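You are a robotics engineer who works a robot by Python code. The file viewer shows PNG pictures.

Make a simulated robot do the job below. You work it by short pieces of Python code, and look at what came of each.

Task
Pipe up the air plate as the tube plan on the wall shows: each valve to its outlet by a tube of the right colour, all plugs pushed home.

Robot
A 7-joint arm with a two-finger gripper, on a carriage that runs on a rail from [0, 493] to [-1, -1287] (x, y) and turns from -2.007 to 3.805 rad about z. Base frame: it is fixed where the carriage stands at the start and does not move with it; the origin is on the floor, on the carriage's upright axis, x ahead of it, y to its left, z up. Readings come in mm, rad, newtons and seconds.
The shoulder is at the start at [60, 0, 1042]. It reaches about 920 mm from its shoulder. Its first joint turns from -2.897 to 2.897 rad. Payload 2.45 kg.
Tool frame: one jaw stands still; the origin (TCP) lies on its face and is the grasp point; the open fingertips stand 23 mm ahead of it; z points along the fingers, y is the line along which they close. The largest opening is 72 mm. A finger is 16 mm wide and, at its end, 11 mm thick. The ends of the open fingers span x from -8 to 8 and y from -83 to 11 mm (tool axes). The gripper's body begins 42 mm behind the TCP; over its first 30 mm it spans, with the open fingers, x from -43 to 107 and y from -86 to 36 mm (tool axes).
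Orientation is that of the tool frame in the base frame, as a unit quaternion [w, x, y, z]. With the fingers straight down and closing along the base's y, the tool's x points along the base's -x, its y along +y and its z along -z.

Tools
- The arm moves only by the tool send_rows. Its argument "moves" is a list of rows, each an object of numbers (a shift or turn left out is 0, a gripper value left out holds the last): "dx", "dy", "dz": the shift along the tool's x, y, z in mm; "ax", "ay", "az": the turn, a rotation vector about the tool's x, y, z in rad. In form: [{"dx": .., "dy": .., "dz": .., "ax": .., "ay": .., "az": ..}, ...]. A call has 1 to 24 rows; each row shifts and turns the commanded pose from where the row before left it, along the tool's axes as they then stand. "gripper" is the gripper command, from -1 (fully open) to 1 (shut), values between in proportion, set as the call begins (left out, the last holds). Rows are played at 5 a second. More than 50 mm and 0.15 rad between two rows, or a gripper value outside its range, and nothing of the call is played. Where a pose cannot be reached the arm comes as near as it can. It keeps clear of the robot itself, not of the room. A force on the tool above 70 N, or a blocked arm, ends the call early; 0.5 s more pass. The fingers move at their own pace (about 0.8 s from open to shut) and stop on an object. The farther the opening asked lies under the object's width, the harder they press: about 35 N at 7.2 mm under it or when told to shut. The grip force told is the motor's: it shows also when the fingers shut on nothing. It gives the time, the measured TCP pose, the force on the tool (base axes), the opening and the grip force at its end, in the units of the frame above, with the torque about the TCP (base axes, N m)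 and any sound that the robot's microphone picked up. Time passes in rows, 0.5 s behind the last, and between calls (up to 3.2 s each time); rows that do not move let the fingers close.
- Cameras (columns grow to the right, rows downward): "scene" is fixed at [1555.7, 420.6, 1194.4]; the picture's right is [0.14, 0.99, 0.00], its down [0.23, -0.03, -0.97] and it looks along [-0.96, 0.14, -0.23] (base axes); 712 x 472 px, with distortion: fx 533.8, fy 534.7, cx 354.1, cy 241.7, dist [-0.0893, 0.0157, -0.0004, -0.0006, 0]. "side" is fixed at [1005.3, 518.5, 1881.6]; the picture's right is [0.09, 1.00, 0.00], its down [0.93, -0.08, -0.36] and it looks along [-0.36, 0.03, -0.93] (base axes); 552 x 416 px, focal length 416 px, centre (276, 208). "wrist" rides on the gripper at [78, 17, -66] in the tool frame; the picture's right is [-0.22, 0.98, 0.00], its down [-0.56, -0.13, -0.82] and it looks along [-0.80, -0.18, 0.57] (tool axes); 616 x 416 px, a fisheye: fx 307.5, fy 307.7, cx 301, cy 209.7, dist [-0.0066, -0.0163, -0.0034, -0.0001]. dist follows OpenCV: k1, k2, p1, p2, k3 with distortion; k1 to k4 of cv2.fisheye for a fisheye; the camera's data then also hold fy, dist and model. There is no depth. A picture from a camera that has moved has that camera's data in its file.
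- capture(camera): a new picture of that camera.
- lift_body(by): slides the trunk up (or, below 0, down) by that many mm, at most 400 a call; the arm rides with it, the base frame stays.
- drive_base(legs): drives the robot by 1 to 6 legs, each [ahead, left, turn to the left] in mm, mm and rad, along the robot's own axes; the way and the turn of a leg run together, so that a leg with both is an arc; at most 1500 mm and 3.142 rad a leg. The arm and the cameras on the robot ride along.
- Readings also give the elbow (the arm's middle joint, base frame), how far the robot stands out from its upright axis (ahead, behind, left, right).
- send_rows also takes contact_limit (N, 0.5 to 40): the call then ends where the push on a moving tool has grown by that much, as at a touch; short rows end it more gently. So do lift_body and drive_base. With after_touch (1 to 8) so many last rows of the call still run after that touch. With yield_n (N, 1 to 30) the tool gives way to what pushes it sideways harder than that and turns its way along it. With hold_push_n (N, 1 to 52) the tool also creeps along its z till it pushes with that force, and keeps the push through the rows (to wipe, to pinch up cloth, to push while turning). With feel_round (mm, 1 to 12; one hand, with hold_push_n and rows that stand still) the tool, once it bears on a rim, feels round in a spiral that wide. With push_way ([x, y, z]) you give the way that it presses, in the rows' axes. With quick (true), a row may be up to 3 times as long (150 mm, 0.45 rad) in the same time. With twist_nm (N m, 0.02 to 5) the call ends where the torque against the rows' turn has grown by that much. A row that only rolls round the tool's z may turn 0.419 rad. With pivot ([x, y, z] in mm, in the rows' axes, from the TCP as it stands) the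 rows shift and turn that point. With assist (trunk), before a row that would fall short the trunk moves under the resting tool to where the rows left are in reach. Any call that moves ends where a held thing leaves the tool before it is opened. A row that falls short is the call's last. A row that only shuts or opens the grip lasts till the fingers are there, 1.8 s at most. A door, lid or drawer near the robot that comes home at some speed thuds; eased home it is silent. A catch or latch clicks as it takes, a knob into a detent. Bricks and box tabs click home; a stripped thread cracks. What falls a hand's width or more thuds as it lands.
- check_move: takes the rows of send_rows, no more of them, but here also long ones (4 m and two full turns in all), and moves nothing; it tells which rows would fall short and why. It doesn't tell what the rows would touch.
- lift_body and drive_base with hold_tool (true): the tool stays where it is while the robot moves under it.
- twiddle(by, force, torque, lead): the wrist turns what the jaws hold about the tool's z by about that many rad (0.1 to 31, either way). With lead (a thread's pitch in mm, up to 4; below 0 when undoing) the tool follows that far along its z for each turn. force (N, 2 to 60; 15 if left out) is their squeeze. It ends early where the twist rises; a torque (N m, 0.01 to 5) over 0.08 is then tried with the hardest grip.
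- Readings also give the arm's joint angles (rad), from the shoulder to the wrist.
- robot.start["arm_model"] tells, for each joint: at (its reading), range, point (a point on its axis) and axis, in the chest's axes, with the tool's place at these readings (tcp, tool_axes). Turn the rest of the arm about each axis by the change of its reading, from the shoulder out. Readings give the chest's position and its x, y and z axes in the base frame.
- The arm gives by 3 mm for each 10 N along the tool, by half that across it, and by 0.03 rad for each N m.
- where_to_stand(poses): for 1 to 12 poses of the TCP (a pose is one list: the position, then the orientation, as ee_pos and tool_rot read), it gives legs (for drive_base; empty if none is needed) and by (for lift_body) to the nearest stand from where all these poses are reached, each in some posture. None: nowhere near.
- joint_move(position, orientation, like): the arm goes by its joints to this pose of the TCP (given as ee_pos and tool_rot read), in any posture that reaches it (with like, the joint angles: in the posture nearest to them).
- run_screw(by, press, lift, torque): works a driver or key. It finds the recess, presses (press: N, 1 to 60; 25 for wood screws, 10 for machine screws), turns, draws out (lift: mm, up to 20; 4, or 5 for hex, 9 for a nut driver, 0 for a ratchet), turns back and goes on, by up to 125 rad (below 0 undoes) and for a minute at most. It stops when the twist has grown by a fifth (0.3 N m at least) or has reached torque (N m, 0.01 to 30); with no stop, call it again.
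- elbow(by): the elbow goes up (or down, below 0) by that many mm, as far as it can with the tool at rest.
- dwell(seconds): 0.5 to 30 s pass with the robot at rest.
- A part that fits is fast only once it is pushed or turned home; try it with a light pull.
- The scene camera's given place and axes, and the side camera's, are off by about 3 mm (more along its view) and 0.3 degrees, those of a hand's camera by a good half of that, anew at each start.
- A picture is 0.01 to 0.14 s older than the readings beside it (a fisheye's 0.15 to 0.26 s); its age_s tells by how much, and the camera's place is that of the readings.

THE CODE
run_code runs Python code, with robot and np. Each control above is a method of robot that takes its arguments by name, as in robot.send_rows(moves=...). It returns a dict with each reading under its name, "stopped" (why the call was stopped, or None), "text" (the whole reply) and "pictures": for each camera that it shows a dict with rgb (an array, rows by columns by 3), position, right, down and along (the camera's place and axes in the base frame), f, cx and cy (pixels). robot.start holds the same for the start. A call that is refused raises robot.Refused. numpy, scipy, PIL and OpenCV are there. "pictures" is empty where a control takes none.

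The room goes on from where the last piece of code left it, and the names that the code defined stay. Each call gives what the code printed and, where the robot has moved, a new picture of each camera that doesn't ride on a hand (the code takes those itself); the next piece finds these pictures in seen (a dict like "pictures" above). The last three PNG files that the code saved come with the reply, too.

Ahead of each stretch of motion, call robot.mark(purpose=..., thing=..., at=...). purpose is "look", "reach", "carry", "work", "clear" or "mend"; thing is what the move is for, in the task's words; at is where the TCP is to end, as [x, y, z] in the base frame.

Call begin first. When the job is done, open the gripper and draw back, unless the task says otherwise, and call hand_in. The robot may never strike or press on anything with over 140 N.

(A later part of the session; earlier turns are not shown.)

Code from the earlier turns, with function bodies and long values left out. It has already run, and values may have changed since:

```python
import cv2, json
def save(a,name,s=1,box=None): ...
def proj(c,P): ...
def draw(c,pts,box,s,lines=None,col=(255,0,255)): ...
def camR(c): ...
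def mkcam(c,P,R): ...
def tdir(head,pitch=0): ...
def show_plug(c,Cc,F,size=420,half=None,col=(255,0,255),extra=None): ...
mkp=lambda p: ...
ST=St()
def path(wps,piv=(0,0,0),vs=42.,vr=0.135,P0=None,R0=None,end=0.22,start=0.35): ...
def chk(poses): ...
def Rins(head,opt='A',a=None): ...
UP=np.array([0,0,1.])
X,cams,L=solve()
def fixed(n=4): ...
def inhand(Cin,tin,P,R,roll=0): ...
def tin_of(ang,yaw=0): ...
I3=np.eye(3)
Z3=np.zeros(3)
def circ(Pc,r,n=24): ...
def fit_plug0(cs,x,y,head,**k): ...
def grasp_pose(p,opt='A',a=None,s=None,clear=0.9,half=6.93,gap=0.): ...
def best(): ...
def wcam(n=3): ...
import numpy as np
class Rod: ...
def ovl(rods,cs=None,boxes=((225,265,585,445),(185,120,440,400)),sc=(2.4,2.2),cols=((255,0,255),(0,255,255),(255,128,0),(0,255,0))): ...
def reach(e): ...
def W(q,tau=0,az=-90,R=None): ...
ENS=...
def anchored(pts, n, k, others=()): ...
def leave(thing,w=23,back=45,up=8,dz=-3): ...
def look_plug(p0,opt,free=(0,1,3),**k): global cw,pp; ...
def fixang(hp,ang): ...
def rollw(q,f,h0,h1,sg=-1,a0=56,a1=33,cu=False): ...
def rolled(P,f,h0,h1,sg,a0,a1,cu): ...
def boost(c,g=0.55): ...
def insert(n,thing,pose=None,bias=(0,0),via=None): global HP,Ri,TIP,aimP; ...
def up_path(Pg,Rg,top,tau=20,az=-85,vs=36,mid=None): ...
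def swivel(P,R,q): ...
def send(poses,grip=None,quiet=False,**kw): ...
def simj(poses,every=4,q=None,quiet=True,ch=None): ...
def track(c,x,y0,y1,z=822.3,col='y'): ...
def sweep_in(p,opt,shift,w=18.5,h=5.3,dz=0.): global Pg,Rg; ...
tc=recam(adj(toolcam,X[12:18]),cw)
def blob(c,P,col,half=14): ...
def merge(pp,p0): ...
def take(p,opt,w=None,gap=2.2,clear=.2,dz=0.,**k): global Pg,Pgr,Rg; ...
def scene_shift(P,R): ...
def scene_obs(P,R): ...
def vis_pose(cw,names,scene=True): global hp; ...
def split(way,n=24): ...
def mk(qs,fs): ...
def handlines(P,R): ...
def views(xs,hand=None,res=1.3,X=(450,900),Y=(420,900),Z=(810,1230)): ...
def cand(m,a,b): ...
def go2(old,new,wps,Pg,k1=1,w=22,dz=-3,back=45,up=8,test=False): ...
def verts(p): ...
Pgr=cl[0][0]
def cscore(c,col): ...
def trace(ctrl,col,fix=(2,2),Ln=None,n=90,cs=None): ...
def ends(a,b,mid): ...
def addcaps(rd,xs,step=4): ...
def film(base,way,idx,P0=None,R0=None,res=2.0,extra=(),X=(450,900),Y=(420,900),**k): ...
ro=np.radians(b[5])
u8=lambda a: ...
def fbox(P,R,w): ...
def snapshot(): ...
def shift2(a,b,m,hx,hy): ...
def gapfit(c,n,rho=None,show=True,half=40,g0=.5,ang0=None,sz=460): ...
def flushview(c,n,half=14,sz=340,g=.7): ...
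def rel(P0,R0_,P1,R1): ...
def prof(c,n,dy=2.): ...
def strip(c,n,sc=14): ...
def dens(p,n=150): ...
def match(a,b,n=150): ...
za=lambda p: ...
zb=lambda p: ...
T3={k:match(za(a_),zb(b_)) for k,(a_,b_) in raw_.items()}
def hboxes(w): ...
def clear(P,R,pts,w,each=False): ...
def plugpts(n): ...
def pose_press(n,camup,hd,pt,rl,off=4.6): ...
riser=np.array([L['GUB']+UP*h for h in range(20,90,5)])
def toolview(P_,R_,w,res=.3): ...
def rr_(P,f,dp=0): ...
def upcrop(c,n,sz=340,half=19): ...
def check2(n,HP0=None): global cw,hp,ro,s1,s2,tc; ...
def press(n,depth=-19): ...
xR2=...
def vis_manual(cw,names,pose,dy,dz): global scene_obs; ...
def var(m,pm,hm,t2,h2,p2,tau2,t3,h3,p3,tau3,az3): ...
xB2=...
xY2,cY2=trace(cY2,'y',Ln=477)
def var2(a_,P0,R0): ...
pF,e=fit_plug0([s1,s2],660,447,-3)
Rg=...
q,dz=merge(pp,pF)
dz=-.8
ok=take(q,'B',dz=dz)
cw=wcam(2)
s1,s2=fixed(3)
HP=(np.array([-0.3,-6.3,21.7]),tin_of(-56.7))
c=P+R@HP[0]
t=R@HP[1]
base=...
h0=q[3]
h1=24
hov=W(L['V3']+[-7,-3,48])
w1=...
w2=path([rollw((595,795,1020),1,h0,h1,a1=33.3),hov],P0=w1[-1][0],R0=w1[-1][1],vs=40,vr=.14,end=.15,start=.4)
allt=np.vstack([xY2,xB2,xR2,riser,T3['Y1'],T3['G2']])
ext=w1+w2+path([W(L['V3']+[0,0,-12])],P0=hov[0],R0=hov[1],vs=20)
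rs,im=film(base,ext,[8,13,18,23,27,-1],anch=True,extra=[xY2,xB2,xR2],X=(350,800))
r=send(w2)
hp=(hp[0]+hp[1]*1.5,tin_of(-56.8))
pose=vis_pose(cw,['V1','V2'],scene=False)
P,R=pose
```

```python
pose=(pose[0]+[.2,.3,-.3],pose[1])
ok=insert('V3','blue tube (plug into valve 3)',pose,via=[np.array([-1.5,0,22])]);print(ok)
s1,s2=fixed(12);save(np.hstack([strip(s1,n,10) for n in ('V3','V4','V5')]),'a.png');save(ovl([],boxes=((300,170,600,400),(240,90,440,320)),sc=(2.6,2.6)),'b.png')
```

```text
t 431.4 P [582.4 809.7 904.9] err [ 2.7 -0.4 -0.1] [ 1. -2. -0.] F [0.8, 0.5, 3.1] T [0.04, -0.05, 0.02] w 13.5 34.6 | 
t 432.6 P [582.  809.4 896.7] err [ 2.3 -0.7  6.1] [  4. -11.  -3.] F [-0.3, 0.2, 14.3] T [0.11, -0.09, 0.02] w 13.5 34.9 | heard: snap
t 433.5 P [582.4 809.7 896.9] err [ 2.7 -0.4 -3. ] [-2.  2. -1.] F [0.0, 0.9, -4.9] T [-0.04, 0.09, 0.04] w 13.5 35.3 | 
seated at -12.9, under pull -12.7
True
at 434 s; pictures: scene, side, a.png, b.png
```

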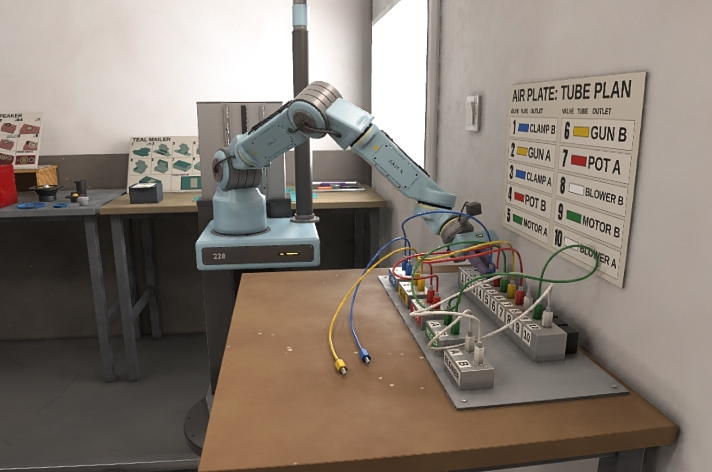

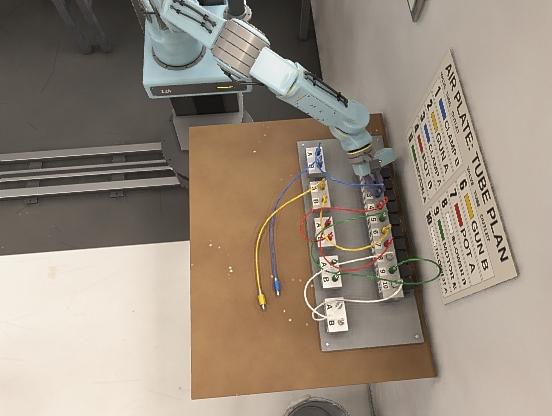

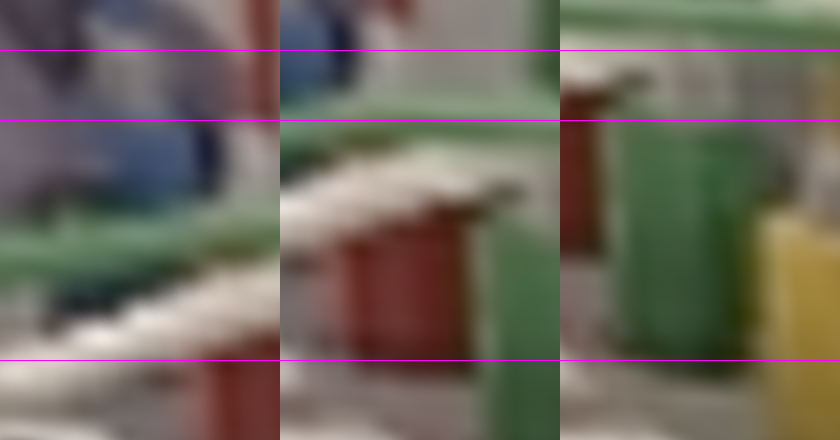

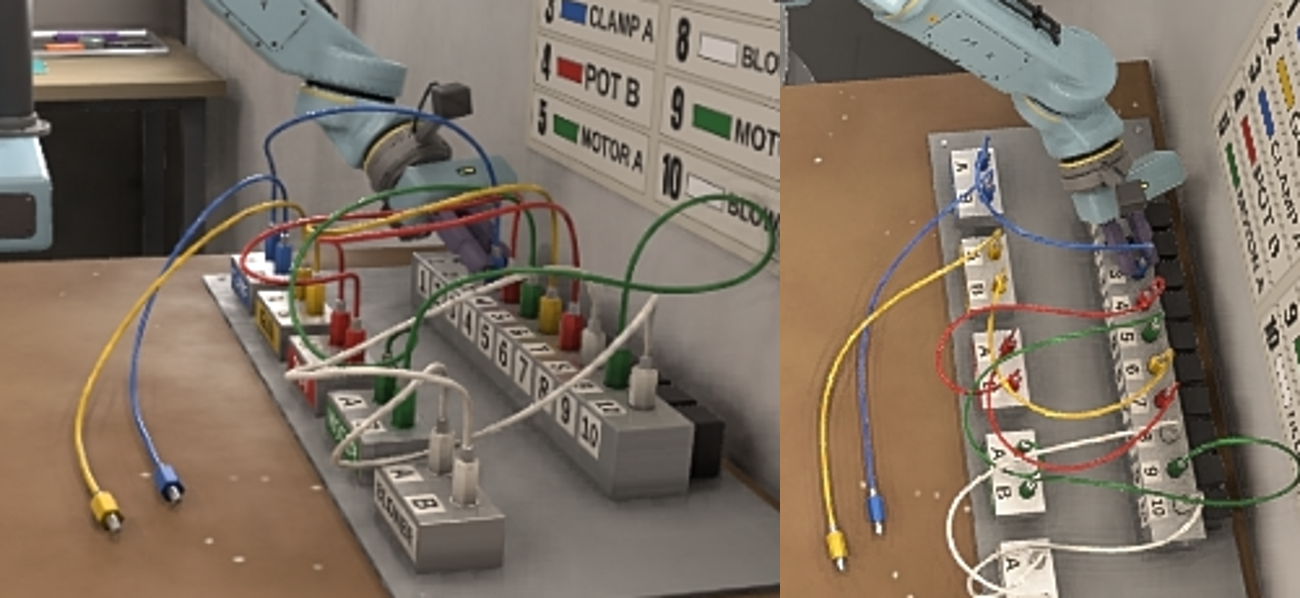

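```python
za2=lambda p:(np.array(p,float)+.5)/2.6-.5+[300,170];zb2=lambda p:(np.array(p,float)-[780,0]+.5)/2.6-.5+[240,90]
xB1=match(za2([(274,235),(273,190),(268,150),(275,128),(310,113),(360,107),(410,112),(450,125),(478,150),(492,185),(497,225)]),zb2([(984,152),(988,138),(984,160),(982,190),(992,215),(1020,235),(1060,245),(1110,247),(1145,246),(1155,248),(1150,256)]))
print(xB1[::6].round())
pF,e=fit_plug0([s1,s2],834,498,6);print(pF,e,reach(pF))
Pg,Rg=grasp_pose(pF,'B',gap=2.2);h0=24;h1=pF[3]
wps=[rolled((515,770,1075),.18,h0,h1,1,33.3,56,True),rolled((600,630,1110),.5,h0,h1,1,33.3,56,True),rolled((770,525,1010),.9,h0,h1,1,33.3,56,True),(Pg+UP*42,Rg)]
allt=np.vstack([xY2,xB2,xR2,riser,T3['Y1'],T3['G2'],T3['T8'],xB1])
dzr=ST.nil[2]-ST.P[2];rl,Pb=leave('',22,50,8,dzr);w_=path([(Pb,ST.R)]+wps,P0=rl[-1][0],R0=ST.R,vs=46,vr=.148);print([round(clear(*p_,allt,22)) for p_ in w_]);print('max y',max(max(cs[:,1].max() for cs in handlines(*p_)) for p_ in w_))
go2('blue tube','yellow tube (loose plug)',wps,Pg,dz=dzr,back=50,test=True)
```

```text
len 438, worst 5.5
[[ 449.  685.  880.]
 [ 463.  681.  906.]
 [ 477.  675.  932.]
 [ 490.  669.  958.]
 [ 502.  670.  978.]
 [ 530.  663.  984.]
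 [ 559.  660.  992.]
 [ 586.  665. 1004.]
 [ 608.  683. 1013.]
 [ 621.  710. 1016.]
 [ 624.  739. 1013.]
 [ 623.  768. 1004.]
 [ 616.  791.  987.]
 [ 607.  808.  964.]
 [ 596.  820.  938.]]
[835.1 498.2 826.2   7.5   0.    0. ] 2.1676461505599987 [654.  689.5]
[26, 34, 54, 70, 84, 96, 103, 102, 97, 89, 81, 77, 77, 83, 91, 100, 111, 122, 124, 117, 111, 105, 99, 94, 83, 68, 48, 38]
max y 872.1975753350698
8 22 every row is in reach
elbow ymax 494 zmin 1103, mast 232, reach 532..688, step 0.10, qmin [-0.5  0.7  0.6  0.9 -2.5  1.  -1.3] qmax [ 0.2  1.4  1.2  1.7 -1.8  1.1  0.6]
at 434 s; pictures: scene, side
```

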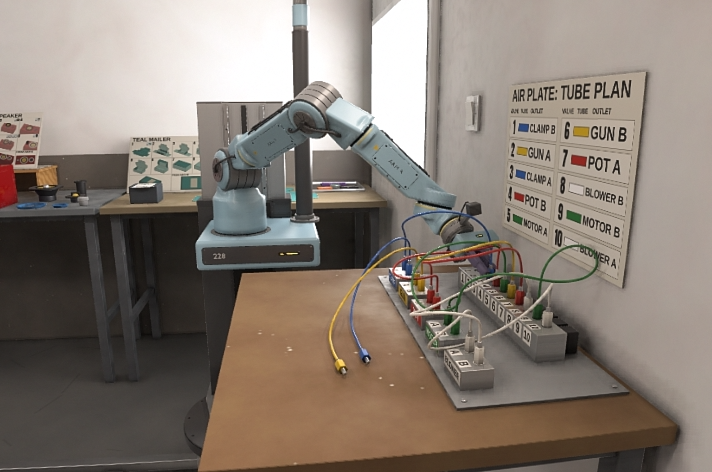

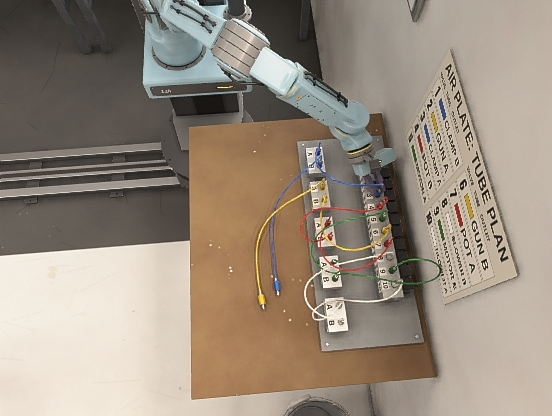

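```python
print(ST.P, pF, Pg, dzr)
r=go2('blue tube','yellow tube (loose plug)',wps,Pg,dz=dzr,back=50)
print(ST.P)
s1,s2=fixed(6);Pg,Rg=look_plug(pF,'B',free=(0,1,3,5),grow=4)
```

```text
[579.7 810.1 899.9] [835.1 498.2 826.2   7.5   0.    0. ] [821.6 505.6 844.6] -2.6000000000000227
8 22 every row is in reach
elbow ymax 494 zmin 1103, mast 232, reach 532..688, step 0.10, qmin [-0.5  0.7  0.6  0.9 -2.5  1.  -1.3] qmax [ 0.2  1.4  1.2  1.7 -1.8  1.1  0.6]
t 441.0 P [824.  504.3 884.6] err [ 2.4 -1.3 -2. ] [3. 2. 2.] F [0.2, -0.5, -0.2] T [0.0, -0.01, -0.03] w 22.5 0.0 | 
[0.073, 1.388, 1.093, 0.916, -1.815, 1.004, 0.538] [463.3, 301.6, 1099.2]
[821.6 505.6 886.6]
plug [835.2 499.8 826.2   7.9   0.   -2.7] 0.51 off [ 1.9 -0.5 -1.6]
at 441 s; pictures: scene, side, a.png
```

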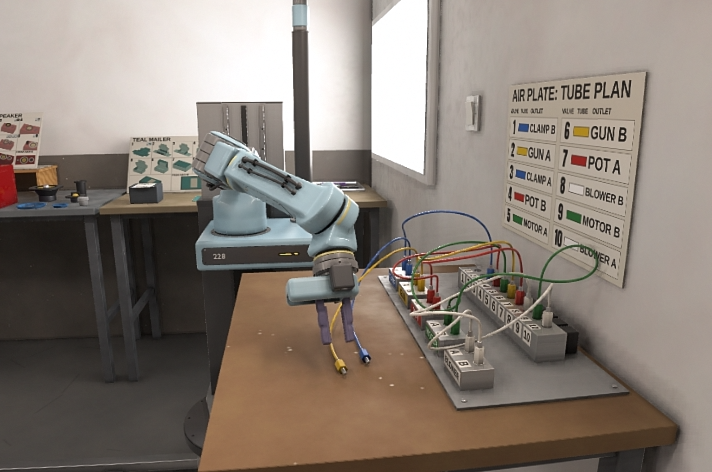

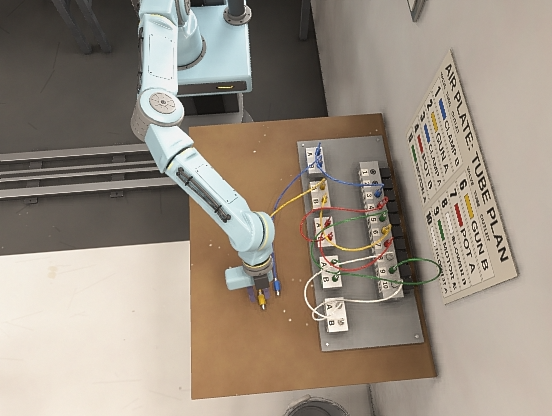

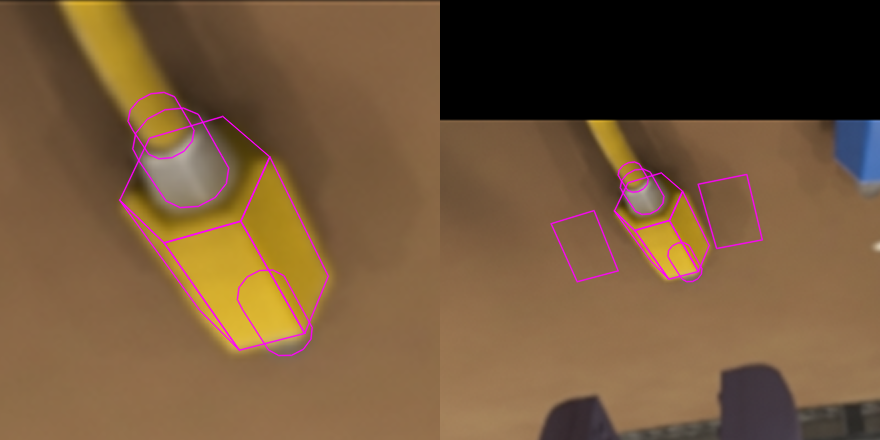

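```python
import inspect
print(pp,pF)
q,dz=merge(pp,pF);print(q,dz)
```

```text
[835.2 499.8 826.2   7.9   0.   -2.7] [835.1 498.2 826.2   7.5   0.    0. ]
[835.  499.7 826.2   7.9   0.   -2.7] 0.12420030341355633
at 441 s; pictures: none, as the robot has not moved
```

```python
q[:3]-=tdir(q[3])*1.0
ok=take(q,'B',dz=max(dz,-0.8));print(ok,Pgr,ST.r['gripper_width'])
s1,s2=fixed(6)
n='V2';print(L[n],L['GUA'],L['V1'],L['CLB'])
print(np.round(xY2[::max(1,len(xY2)//12)]));print(np.round(xB2[::max(1,len(xB2)//12)]));print(np.round(xB1[::max(1,len(xB1)//12)]))
```

```text
t 442.4 P [820.7 506.9 844.2] err [ 1.2 -0.5 -1.1] [ 3.  1. -2.] F [-0.4, 0.4, 0.5] T [-0.01, -0.03, 0.0] w 22.5 0.0 | 
t 443.3 P [823.2 504.3 844.5] err [ 3.5 -1.1 -0.9] [ 3.  1. -2.] F [0.1, -0.6, 0.1] T [0.0, 0.01, 0.04] w 13.6 34.4 | mean force: [-0.01, -0.16, 0.6]
True [819.7 505.4 845.4] 13.6
[560.8 823.7 870.3] [555.7 683.5 855.4] [526.7 823.7 870.3] [488.6 683.6 855.4]
[[556. 684. 867.]
 [557. 682. 904.]
 [582. 662. 933.]
 [599. 633. 937.]
 [606. 604. 923.]
 [617. 577. 907.]
 [629. 550. 884.]
 [640. 524. 853.]
 [660. 504. 829.]
 [693. 494. 820.]
 [732. 490. 819.]
 [771. 491. 823.]
 [809. 495. 825.]]
[[489. 684. 867.]
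 [489. 683. 904.]
 [498. 678. 926.]
 [510. 671. 939.]
 [523. 658. 944.]
 [542. 629. 939.]
 [569. 591. 921.]
 [609. 558. 887.]
 [659. 538. 850.]
 [707. 533. 827.]
 [742. 536. 822.]
 [756. 537. 823.]
 [774. 536. 825.]]
[[ 449.  685.  880.]
 [ 465.  680.  910.]
 [ 482.  673.  940.]
 [ 490.  672.  972.]
 [ 521.  666.  982.]
 [ 554.  660.  991.]
 [ 586.  665. 1004.]
 [ 611.  687. 1014.]
 [ 623.  720. 1016.]
 [ 624.  754. 1009.]
 [ 619.  784.  993.]
 [ 609.  806.  968.]
 [ 596.  820.  938.]]
at 443 s; pictures: scene, side
```

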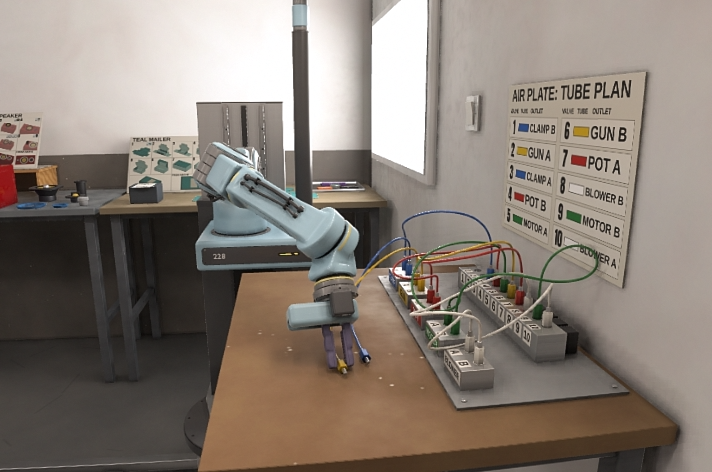

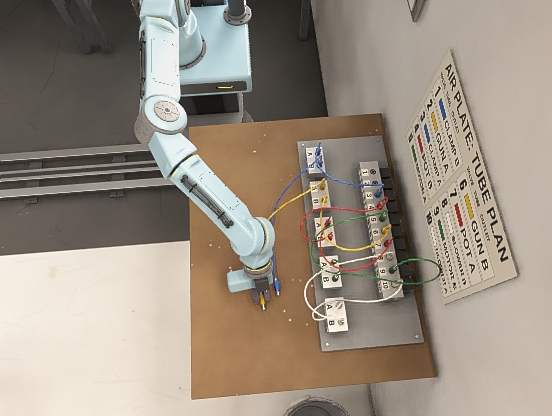

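```python
print('last carry');
for P,R in (w1+w2)[::2]: print(np.round(P+R@HP[0]),np.round(R[:,2],2),np.round(R@HP[1],2))
print('len',np.linalg.norm(np.diff(xY2,axis=0),axis=1).sum(),np.linalg.norm(np.diff(xB2,axis=0),axis=1).sum(),np.linalg.norm(np.diff(xB1,axis=0),axis=1).sum())
save(np.hstack([cv2.resize(u8(s1['rgb'])[190:390,320:560],None,fx=3.5,fy=3.5,interpolation=cv2.INTER_CUBIC),cv2.resize(u8(s2['rgb'])[130:330,230:450],None,fx=3.5,fy=3.5,interpolation=cv2.INTER_CUBIC)]),'a.png')
```

```text
last carry
[660. 450. 843.] [ 0.6 -0.  -0.8] [ 1. -0.  0.]
[658. 457. 892.] [ 0.6 -0.  -0.8] [1.  0.1 0. ]
[655. 469. 909.] [ 0.6  0.  -0.8] [0.9 0.4 0. ]
[651. 485. 931.] [ 0.6  0.  -0.8] [ 0.8  0.6 -0. ]
[647. 502. 958.] [ 0.6  0.1 -0.8] [ 0.7  0.7 -0.1]
[643. 522. 983.] [ 0.7  0.1 -0.7] [ 0.5  0.8 -0.2]
[ 638.  545. 1006.] [ 0.7  0.1 -0.7] [ 0.3  0.9 -0.3]
[ 634.  572. 1025.] [ 0.7  0.1 -0.7] [ 0.1  0.9 -0.5]
[ 629.  603. 1040.] [ 0.7  0.2 -0.7] [-0.   0.8 -0.6]
[ 624.  636. 1051.] [ 0.7  0.2 -0.6] [-0.1  0.7 -0.8]
[ 620.  665. 1057.] [ 0.8  0.2 -0.6] [-0.1  0.5 -0.8]
[ 618.  679. 1058.] [ 0.8  0.3 -0.6] [-0.1  0.4 -0.9]
[ 611.  714. 1054.] [ 0.8  0.3 -0.6] [-0.1  0.3 -1. ]
[ 603.  757. 1042.] [ 0.8  0.3 -0.6] [-0.1  0.1 -1. ]
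[591. 808. 994.] [ 0.8  0.3 -0.6] [-0. -0. -1.]
[588. 819. 946.] [ 0.8  0.3 -0.6] [-0. -0. -1.]
len 479.17194945006105 464.6421691220797 433.8666331465566
at 443 s; pictures: a.png
```

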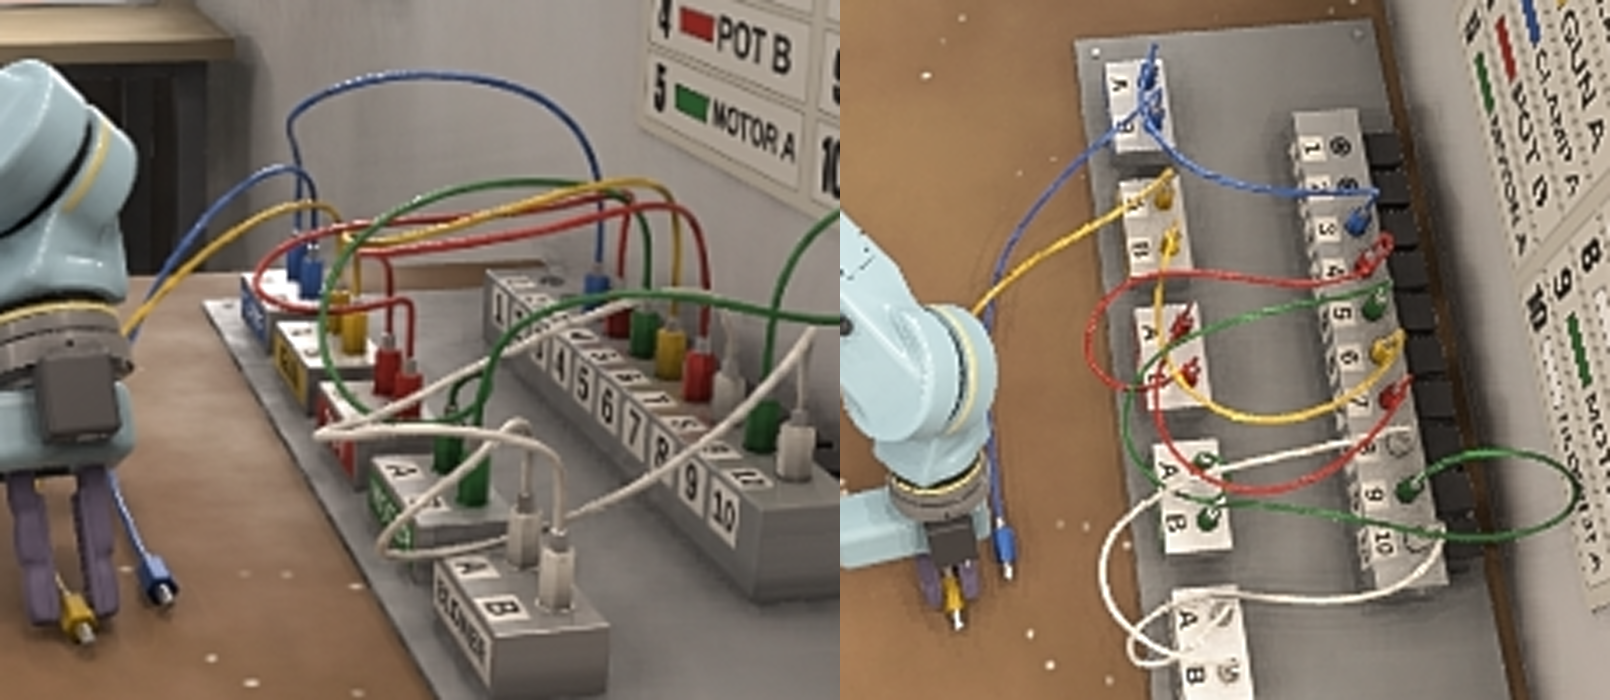

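```python
a=draw(s1,list(xB1[::2]),(340,190,560,330),4);b=draw(s2,list(xB1[::2]),(260,130,420,250),4.667)
print(a.shape,b.shape)
h=min(a.shape[0],b.shape[0]);save(np.hstack([a[:h],b[:h]]),'a.png')
```

```text
(560, 880, 3) (560, 746, 3)
at 443 s; pictures: a.png
```

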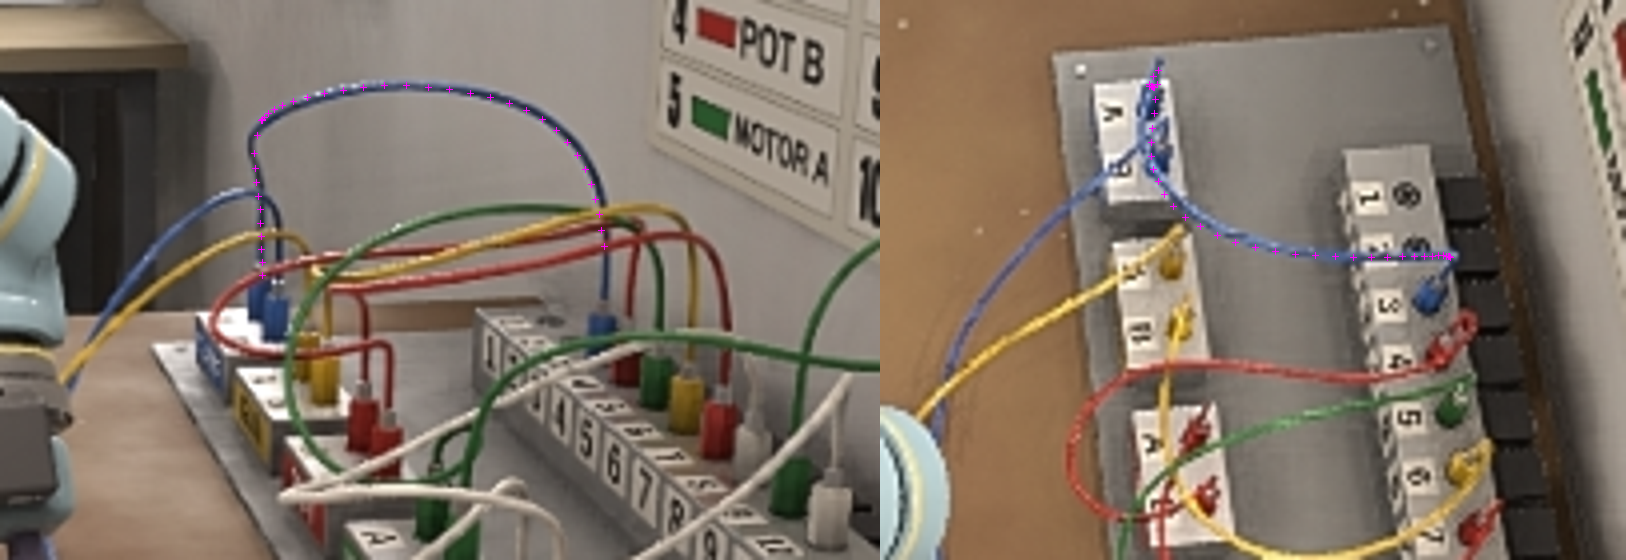

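```python
HP=(np.array([-0.3,-6.3,21.7]),tin_of(-56.7));TIP=HP[0]+24*HP[1];Ri=Rins(24,'B',56.7);h0=q[3];h1=24;hov=W(L[n]+[-7,-3,48])
Rg=ST.R
w1=path([(Pgr+UP*30,Rg),rollw((800,520,935),.2,h0,h1,a1=33.3),rollw((735,580,1040),.52,h0,h1,a1=33.3),rollw((645,675,1088),.8,h0,h1,a1=33.3)],vs=44,vr=.148,end=.35)
w2=path([rollw((562,790,1062),1,h0,h1,a1=33.3),hov],P0=w1[-1][0],R0=w1[-1][1],vs=40,vr=.14,end=.15,start=.4)
print(len(w1),len(w2),chk(w1+w2));o=simj(w1+w2)
oth=np.vstack([xB1]+[v for v in T3.values()]) if False else None
print(type(allt),allt.shape,list(T3.keys()))
for P,R in (w1+w2)[::2]+[w2[-1]]:
    pc=P+R@HP[0];rear=pc-R@HP[1]*20;tip=pc+R@HP[1]*24
    print(np.round(pc),'clr',np.round(clear(P,R,xB1,14)),np.round(clear(P,R,allt,14)),'tip-blue',np.round(np.linalg.norm(xB1-tip,axis=1).min()),'span',np.round(np.linalg.norm(rear-(L['GUA']+UP*40))))
```

```text
21 11 every row is in reach
elbow ymax 487 zmin 1090, mast 230, reach 552..687, step 0.12, qmin [-0.5  0.7  0.7  0.9 -2.4  0.8 -1.6] qmax [ 0.1  1.4  1.1  1.7 -1.8  1.   0.6]
<class 'numpy.ndarray'> (529, 3) ['T8', 'R1', 'Y1', 'G2', 'T9', 'T10']
[833. 501. 843.] clr 180.0 12.0 tip-blue 350.0 span 321.0
[825. 505. 896.] clr 178.0 65.0 tip-blue 317.0 span 310.0
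[811. 513. 918.] clr 170.0 70.0 tip-blue 289.0 span 300.0
[795. 524. 946.] clr 161.0 74.0 tip-blue 258.0 span 289.0
[779. 537. 977.] clr 150.0 72.0 tip-blue 226.0 span 281.0
[ 762.  553. 1006.] clr 137.0 81.0 tip-blue 196.0 span 274.0
[ 743.  572. 1032.] clr 118.0 90.0 tip-blue 165.0 span 267.0
[ 718.  597. 1054.] clr 100.0 98.0 tip-blue 131.0 span 256.0
[ 690.  626. 1071.] clr 89.0 89.0 tip-blue 97.0 span 244.0
[ 661.  658. 1083.] clr 80.0 80.0 tip-blue 68.0 span 234.0
[ 645.  675. 1088.] clr 71.0 71.0 tip-blue 58.0 span 230.0
[ 626.  698. 1087.] clr 61.0 61.0 tip-blue 49.0 span 223.0
[ 596.  737. 1082.] clr 61.0 61.0 tip-blue 54.0 span 216.0
[ 563.  787. 1064.] clr 76.0 76.0 tip-blue 72.0 span 215.0
[555. 814. 996.] clr 52.0 52.0 tip-blue 51.0 span 177.0
[554. 820. 948.] clr 36.0 36.0 tip-blue 40.0 span 155.0
[554. 821. 942.] clr 35.0 35.0 tip-blue 41.0 span 153.0
at 443 s; pictures: scene, side
```

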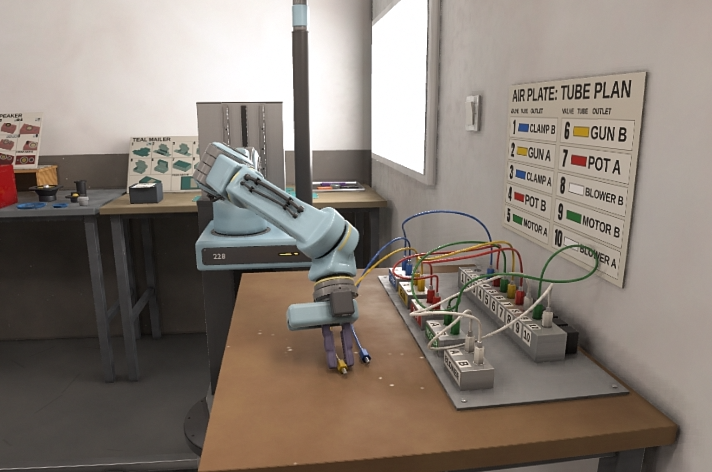

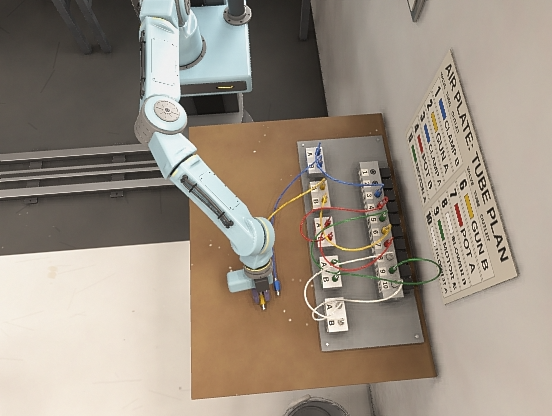

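```python
robot.mark(purpose='carry',thing='yellow tube (plug for valve 2)',at=[float(v) for v in hov[0]])
r=send(w1);s1,s2=fixed(2)
save(np.hstack([draw(s1,None,(300,130,560,330),3),draw(s2,None,(230,110,430,310),3)]),'a.png')
```

```text
t 448.0 P [ 630.4  661.1 1095.6] err [ 1.5 -2.1 -3. ] [ 4.  4. -2.] F [-0.6, 0.1, 0.0] T [0.02, -0.02, 0.0] w 13.6 34.5 |
at 448 s; pictures: scene, side, a.png
```

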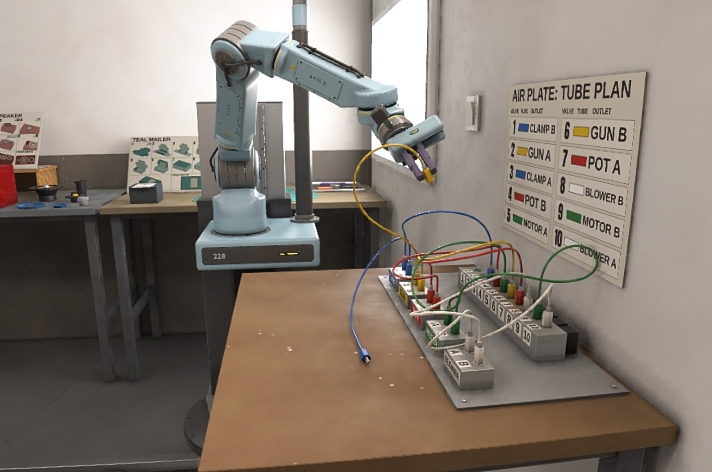

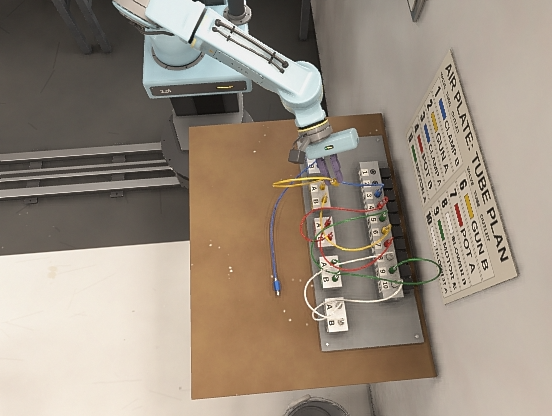

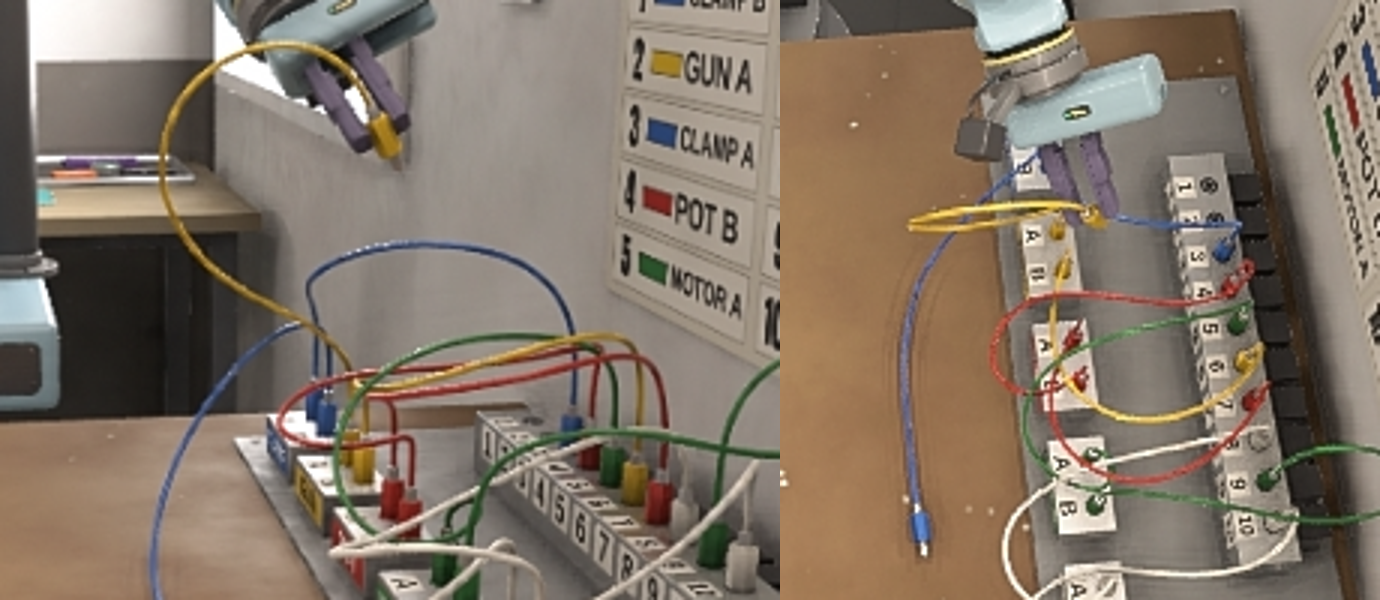

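```python
r=send(w2)
check2(n,(np.array([-2.,-6.4,22.5]),HP[1]))
```

```text
t 450.5 P [543.  807.4 953.9] err [ 3.1 -0.2 -0.6] [ 1. -1.  0.] F [0.5, 0.2, 0.2] T [0.0, -0.03, 0.0] w 13.6 34.8 | 
[[-455.7   -0.7   -6.4   21.6  -57.5   30.8   -0.1   -1.6]
 [-455.6   -0.7   -6.4   21.6  -57.6   30.9   -0.    -1.5]]
off [ 1.9  0.1 -1.5] tip-socket [-6.2 -3.1 46.6] axis [-0.6 -0.3] shoulder below fingers 4.9
at 451 s; pictures: scene, side, a.png
```

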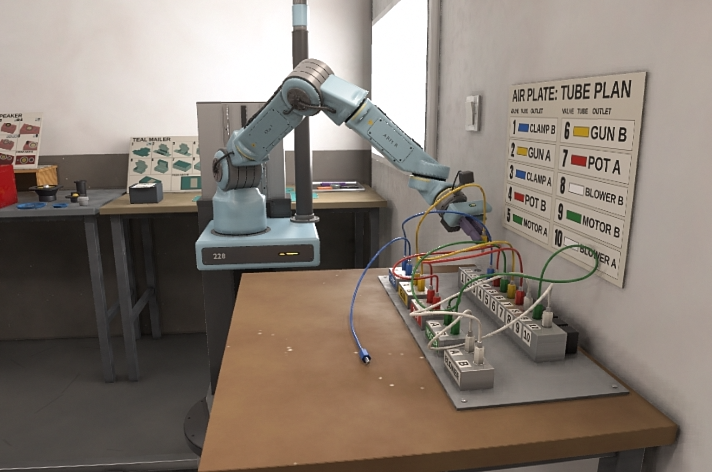

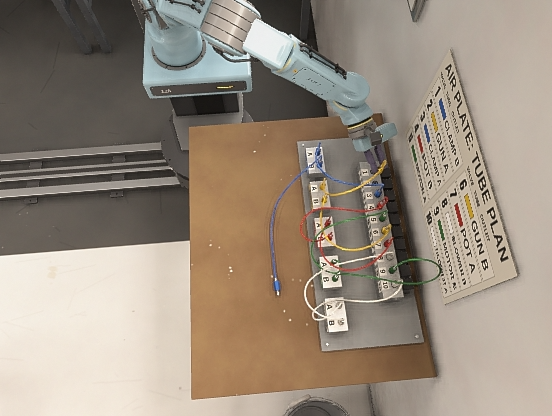

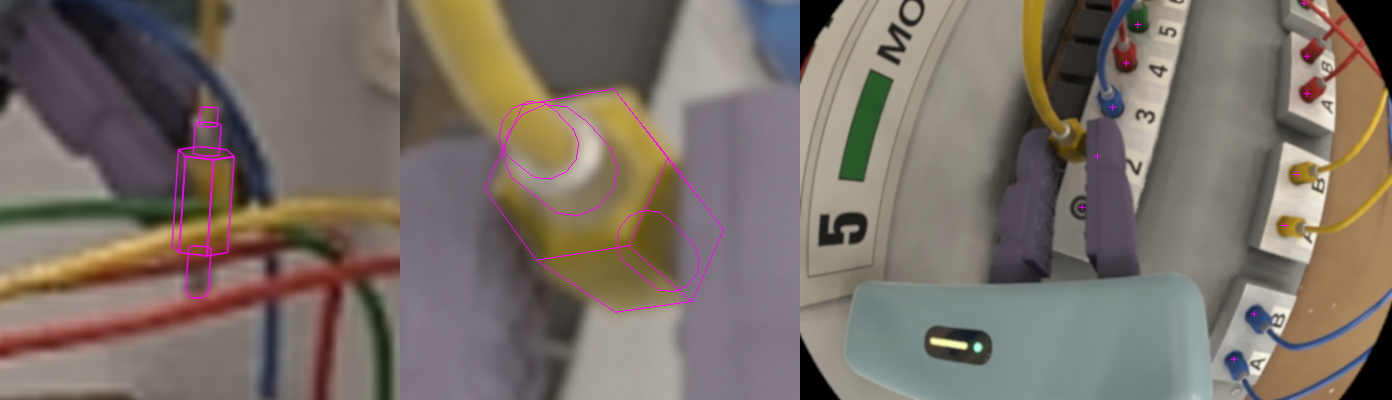

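```python
hp=(hp[0]+hp[1]*1.5,tin_of(-56.8))
pose=vis_pose(cw,['V1'],scene=False)
P,R=pose
Pb,Rb=best()
Q=R@Rb.T
cw2=mkcam(cw,P+Q@(cw['position']-Pb),Q@camR(cw))
u=proj(cw2,[L['V1']])[0].astype(int)
a=draw(cw2,[L['V1']],(u[0]-25,u[1]-25,u[0]+25,u[1]+25),8,lines=[circ(L['V1'],7),circ(L['V1'],3.5)])
b=show_plug(s1,*inhand(*hp,P,R,ro),400,20)
c=show_plug(s2,*inhand(*hp,P,R,ro),400,20)
save(np.hstack([a,b,c]),'a.png')
print('tip-socket',P+R@(hp[0]+24*hp[1])-L[n])
```

```text
V1 1.13 [-0.2 -0.2] | 
shift [0. 0. 0.] [0. 0. 0.] axial 0.0
tip-socket [-6.  -3.  45.1]
at 451 s; pictures: a.png
```

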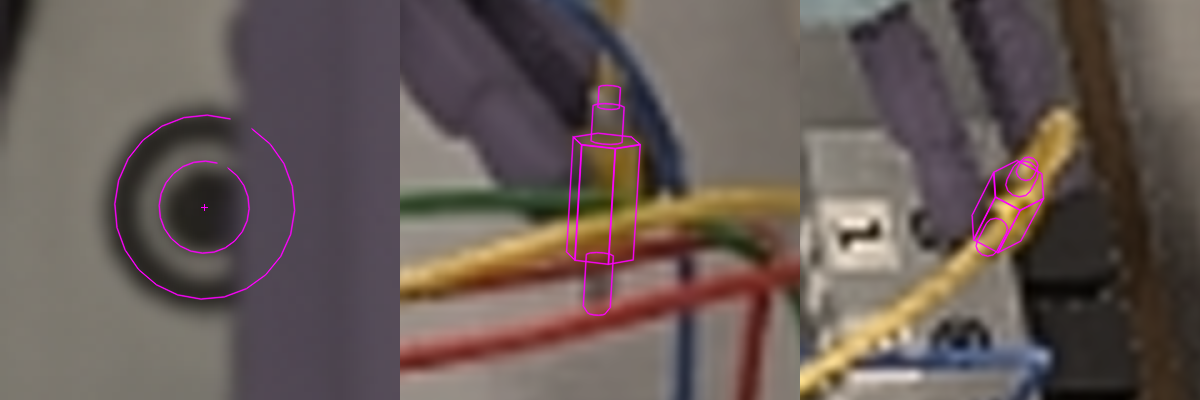

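```python
ok=insert(n,'yellow tube (plug into valve 2)',pose,via=[np.array([-1.5,0,22])]);print(ok)
s1,s2=fixed(6);cw=wcam(3)
save(np.hstack([draw(s1,None,(420,190,560,310),4),cv2.resize(cw['rgb'],(711,480))]),'a.png')
```

```text
t 453.4 P [548.5 809.2 905.5] err [ 2.6 -1.4  0.7] [1. 2. 3.] F [0.5, -0.3, 2.3] T [0.03, -0.01, -0.01] w 13.6 34.6 | 
t 454.6 P [547.7 808.3 896. ] err [ 1.8 -2.3  5.6] [ 6. -6.  0.] F [0.8, -0.4, 11.5] T [0.07, -0.16, -0.01] w 13.6 35.1 | heard: snap
t 455.6 P [548.  808.6 896.3] err [ 2.1 -2.  -2.9] [-3.  6.  1.] F [-0.7, -0.6, -4.4] T [-0.04, 0.07, -0.04] w 13.6 35.2 | 
seated at -13.4, under pull -13.1
True
at 456 s; pictures: scene, side, a.png
```

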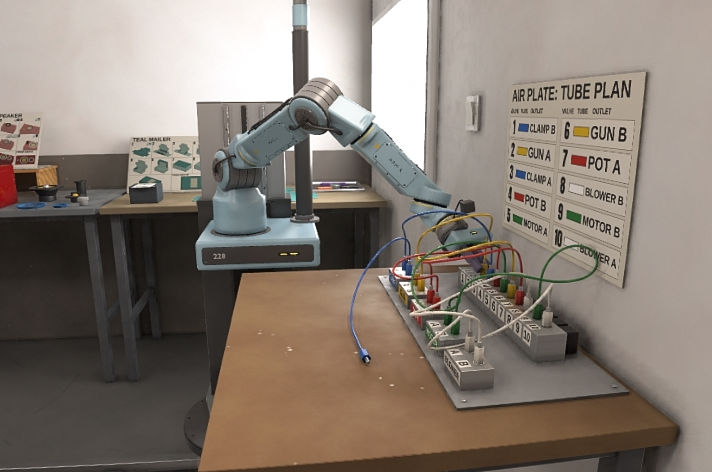

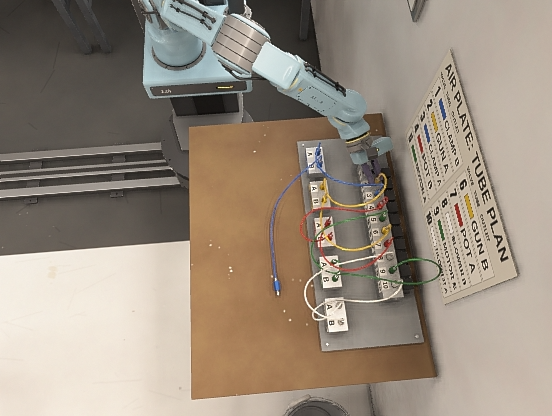

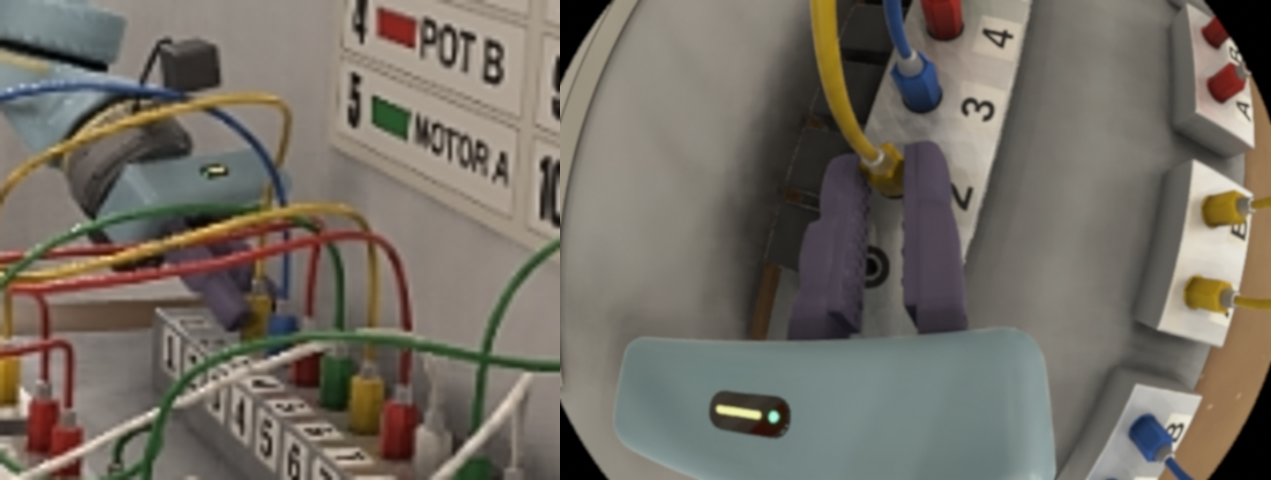

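```python
print([ (np.round(P),np.round(R[:,2],2),np.round(R[:,1],2)) for P,R in wps])
save(np.hstack([draw(s1,None,(340,190,520,380),4.5),draw(s2,None,(255,135,415,305),5.03)[:855]]),'a.png')
```

```text
[(array([ 515.,  770., 1075.]), array([ 0.7,  0.3, -0.6]), array([-0. , -0.9, -0.4])), (array([ 600.,  630., 1110.]), array([ 0.7,  0.2, -0.7]), array([-0.7, -0.2, -0.7])), (array([ 770.,  525., 1010.]), array([ 0.6,  0.1, -0.8]), array([-0.4,  0.9, -0.2])), (array([822., 506., 887.]), array([ 0.6,  0.1, -0.8]), array([-0.1,  1. ,  0. ]))]
at 456 s; pictures: a.png
```

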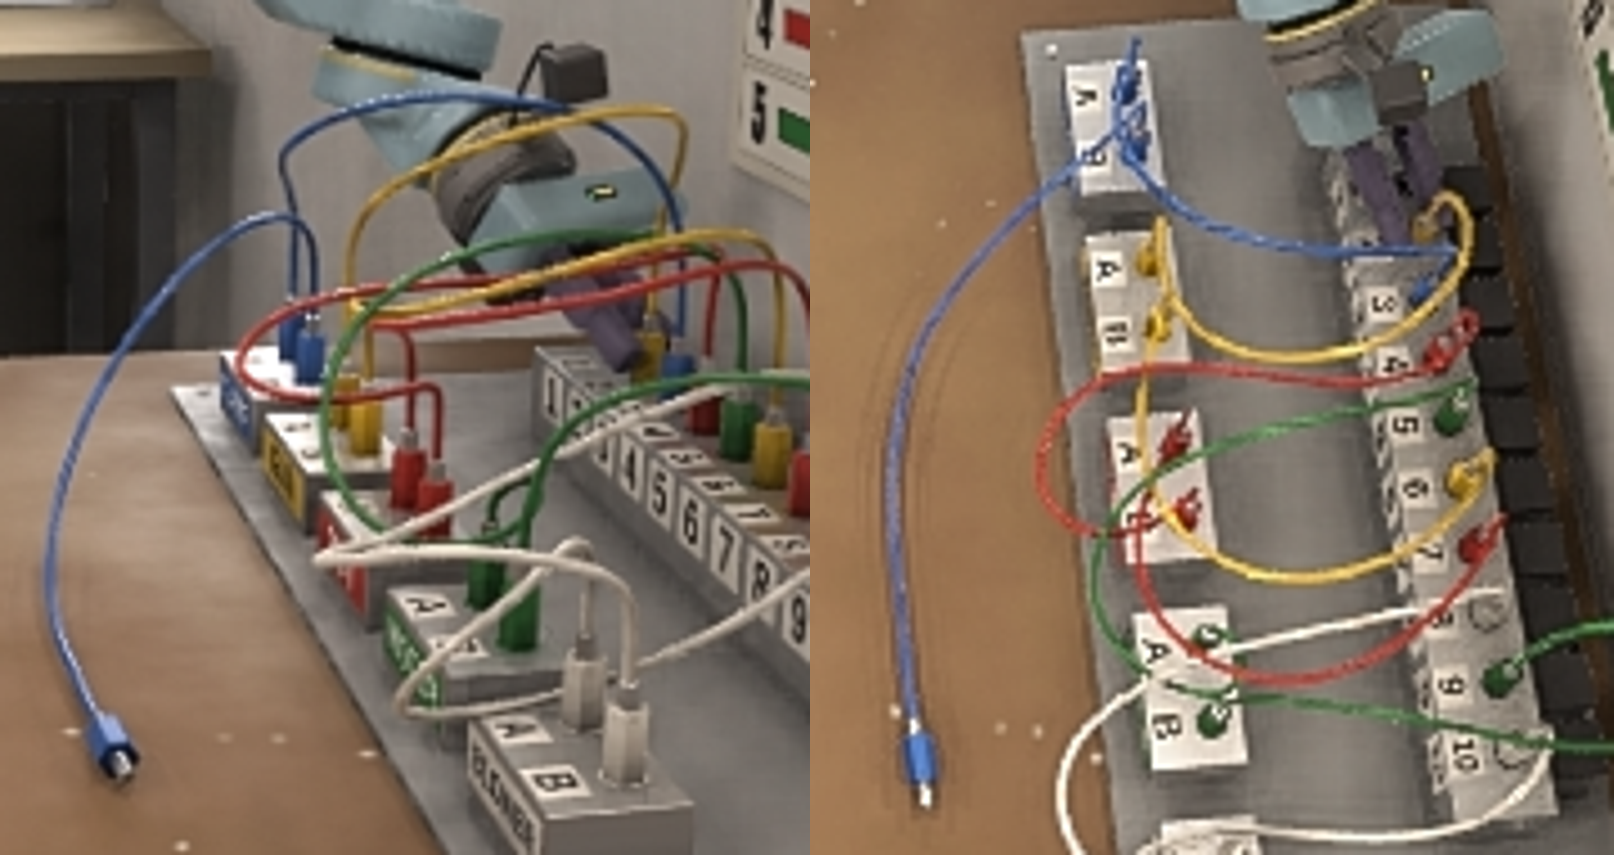

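```python
pF,e=fit_plug0([s1,s2],803,539,4);print(pF,e)
A=lambda pts:[(340+x/4.5,190+y/4.5) for x,y in pts]
B=lambda pts:[(255+(x-810)/5.03,135+y/5.03) for x,y in pts]
xY2=match(A([(346,380),(348,300),(354,230),(385,188),(450,155),(540,125),(630,108),(675,112),(685,135),(675,180),(657,230),(651,330)]),
          B([(1150,258),(1160,225),(1165,270),(1185,320),(1235,350),(1300,358),(1370,343),(1430,305),(1463,255),(1463,215),(1445,198),(1425,225)]))
xB2=match(A([(311,340),(313,260),(303,225),(280,215),(230,235),(165,295),(105,380),(65,480),(48,570),(60,640),(95,715)]),
          B([(1135,150),(1138,120),(1128,112),(1105,140),(1050,190),(985,255),(925,340),(897,430),(895,520),(905,620),(915,720)]))
print(np.round(xY2[::8]));print(np.round(xB2[::8]))
save(np.hstack([ovl([xY2,xB2,xB1],boxes=((340,190,520,380),(255,135,415,305)),sc=(3,3.3)),np.vstack([show_plug(s1,*mkp(pF),285),show_plug(s2,*mkp(pF),285)])]),'a.png')
```

```text
[803.5 538.7 826.2   4.1   0.    0. ] 1.9531636187442074
len 443, worst 1.1
len 436, worst 2.8
[[ 560.  683.  881.]
 [ 564.  682.  920.]
 [ 589.  677.  950.]
 [ 622.  675.  972.]
 [ 655.  684.  993.]
 [ 674.  714. 1010.]
 [ 673.  753. 1018.]
 [ 653.  786. 1014.]
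 [ 625.  808.  996.]
 [ 595.  818.  973.]
 [ 571.  821.  941.]
 [ 564.  824.  902.]]
[[499. 682. 882.]
 [511. 678. 920.]
 [525. 657. 944.]
 [549. 626. 938.]
 [567. 597. 918.]
 [586. 572. 893.]
 [607. 554. 865.]
 [633. 541. 837.]
 [666. 538. 817.]
 [706. 538. 814.]
 [746. 539. 817.]]
at 456 s; pictures: a.png
```

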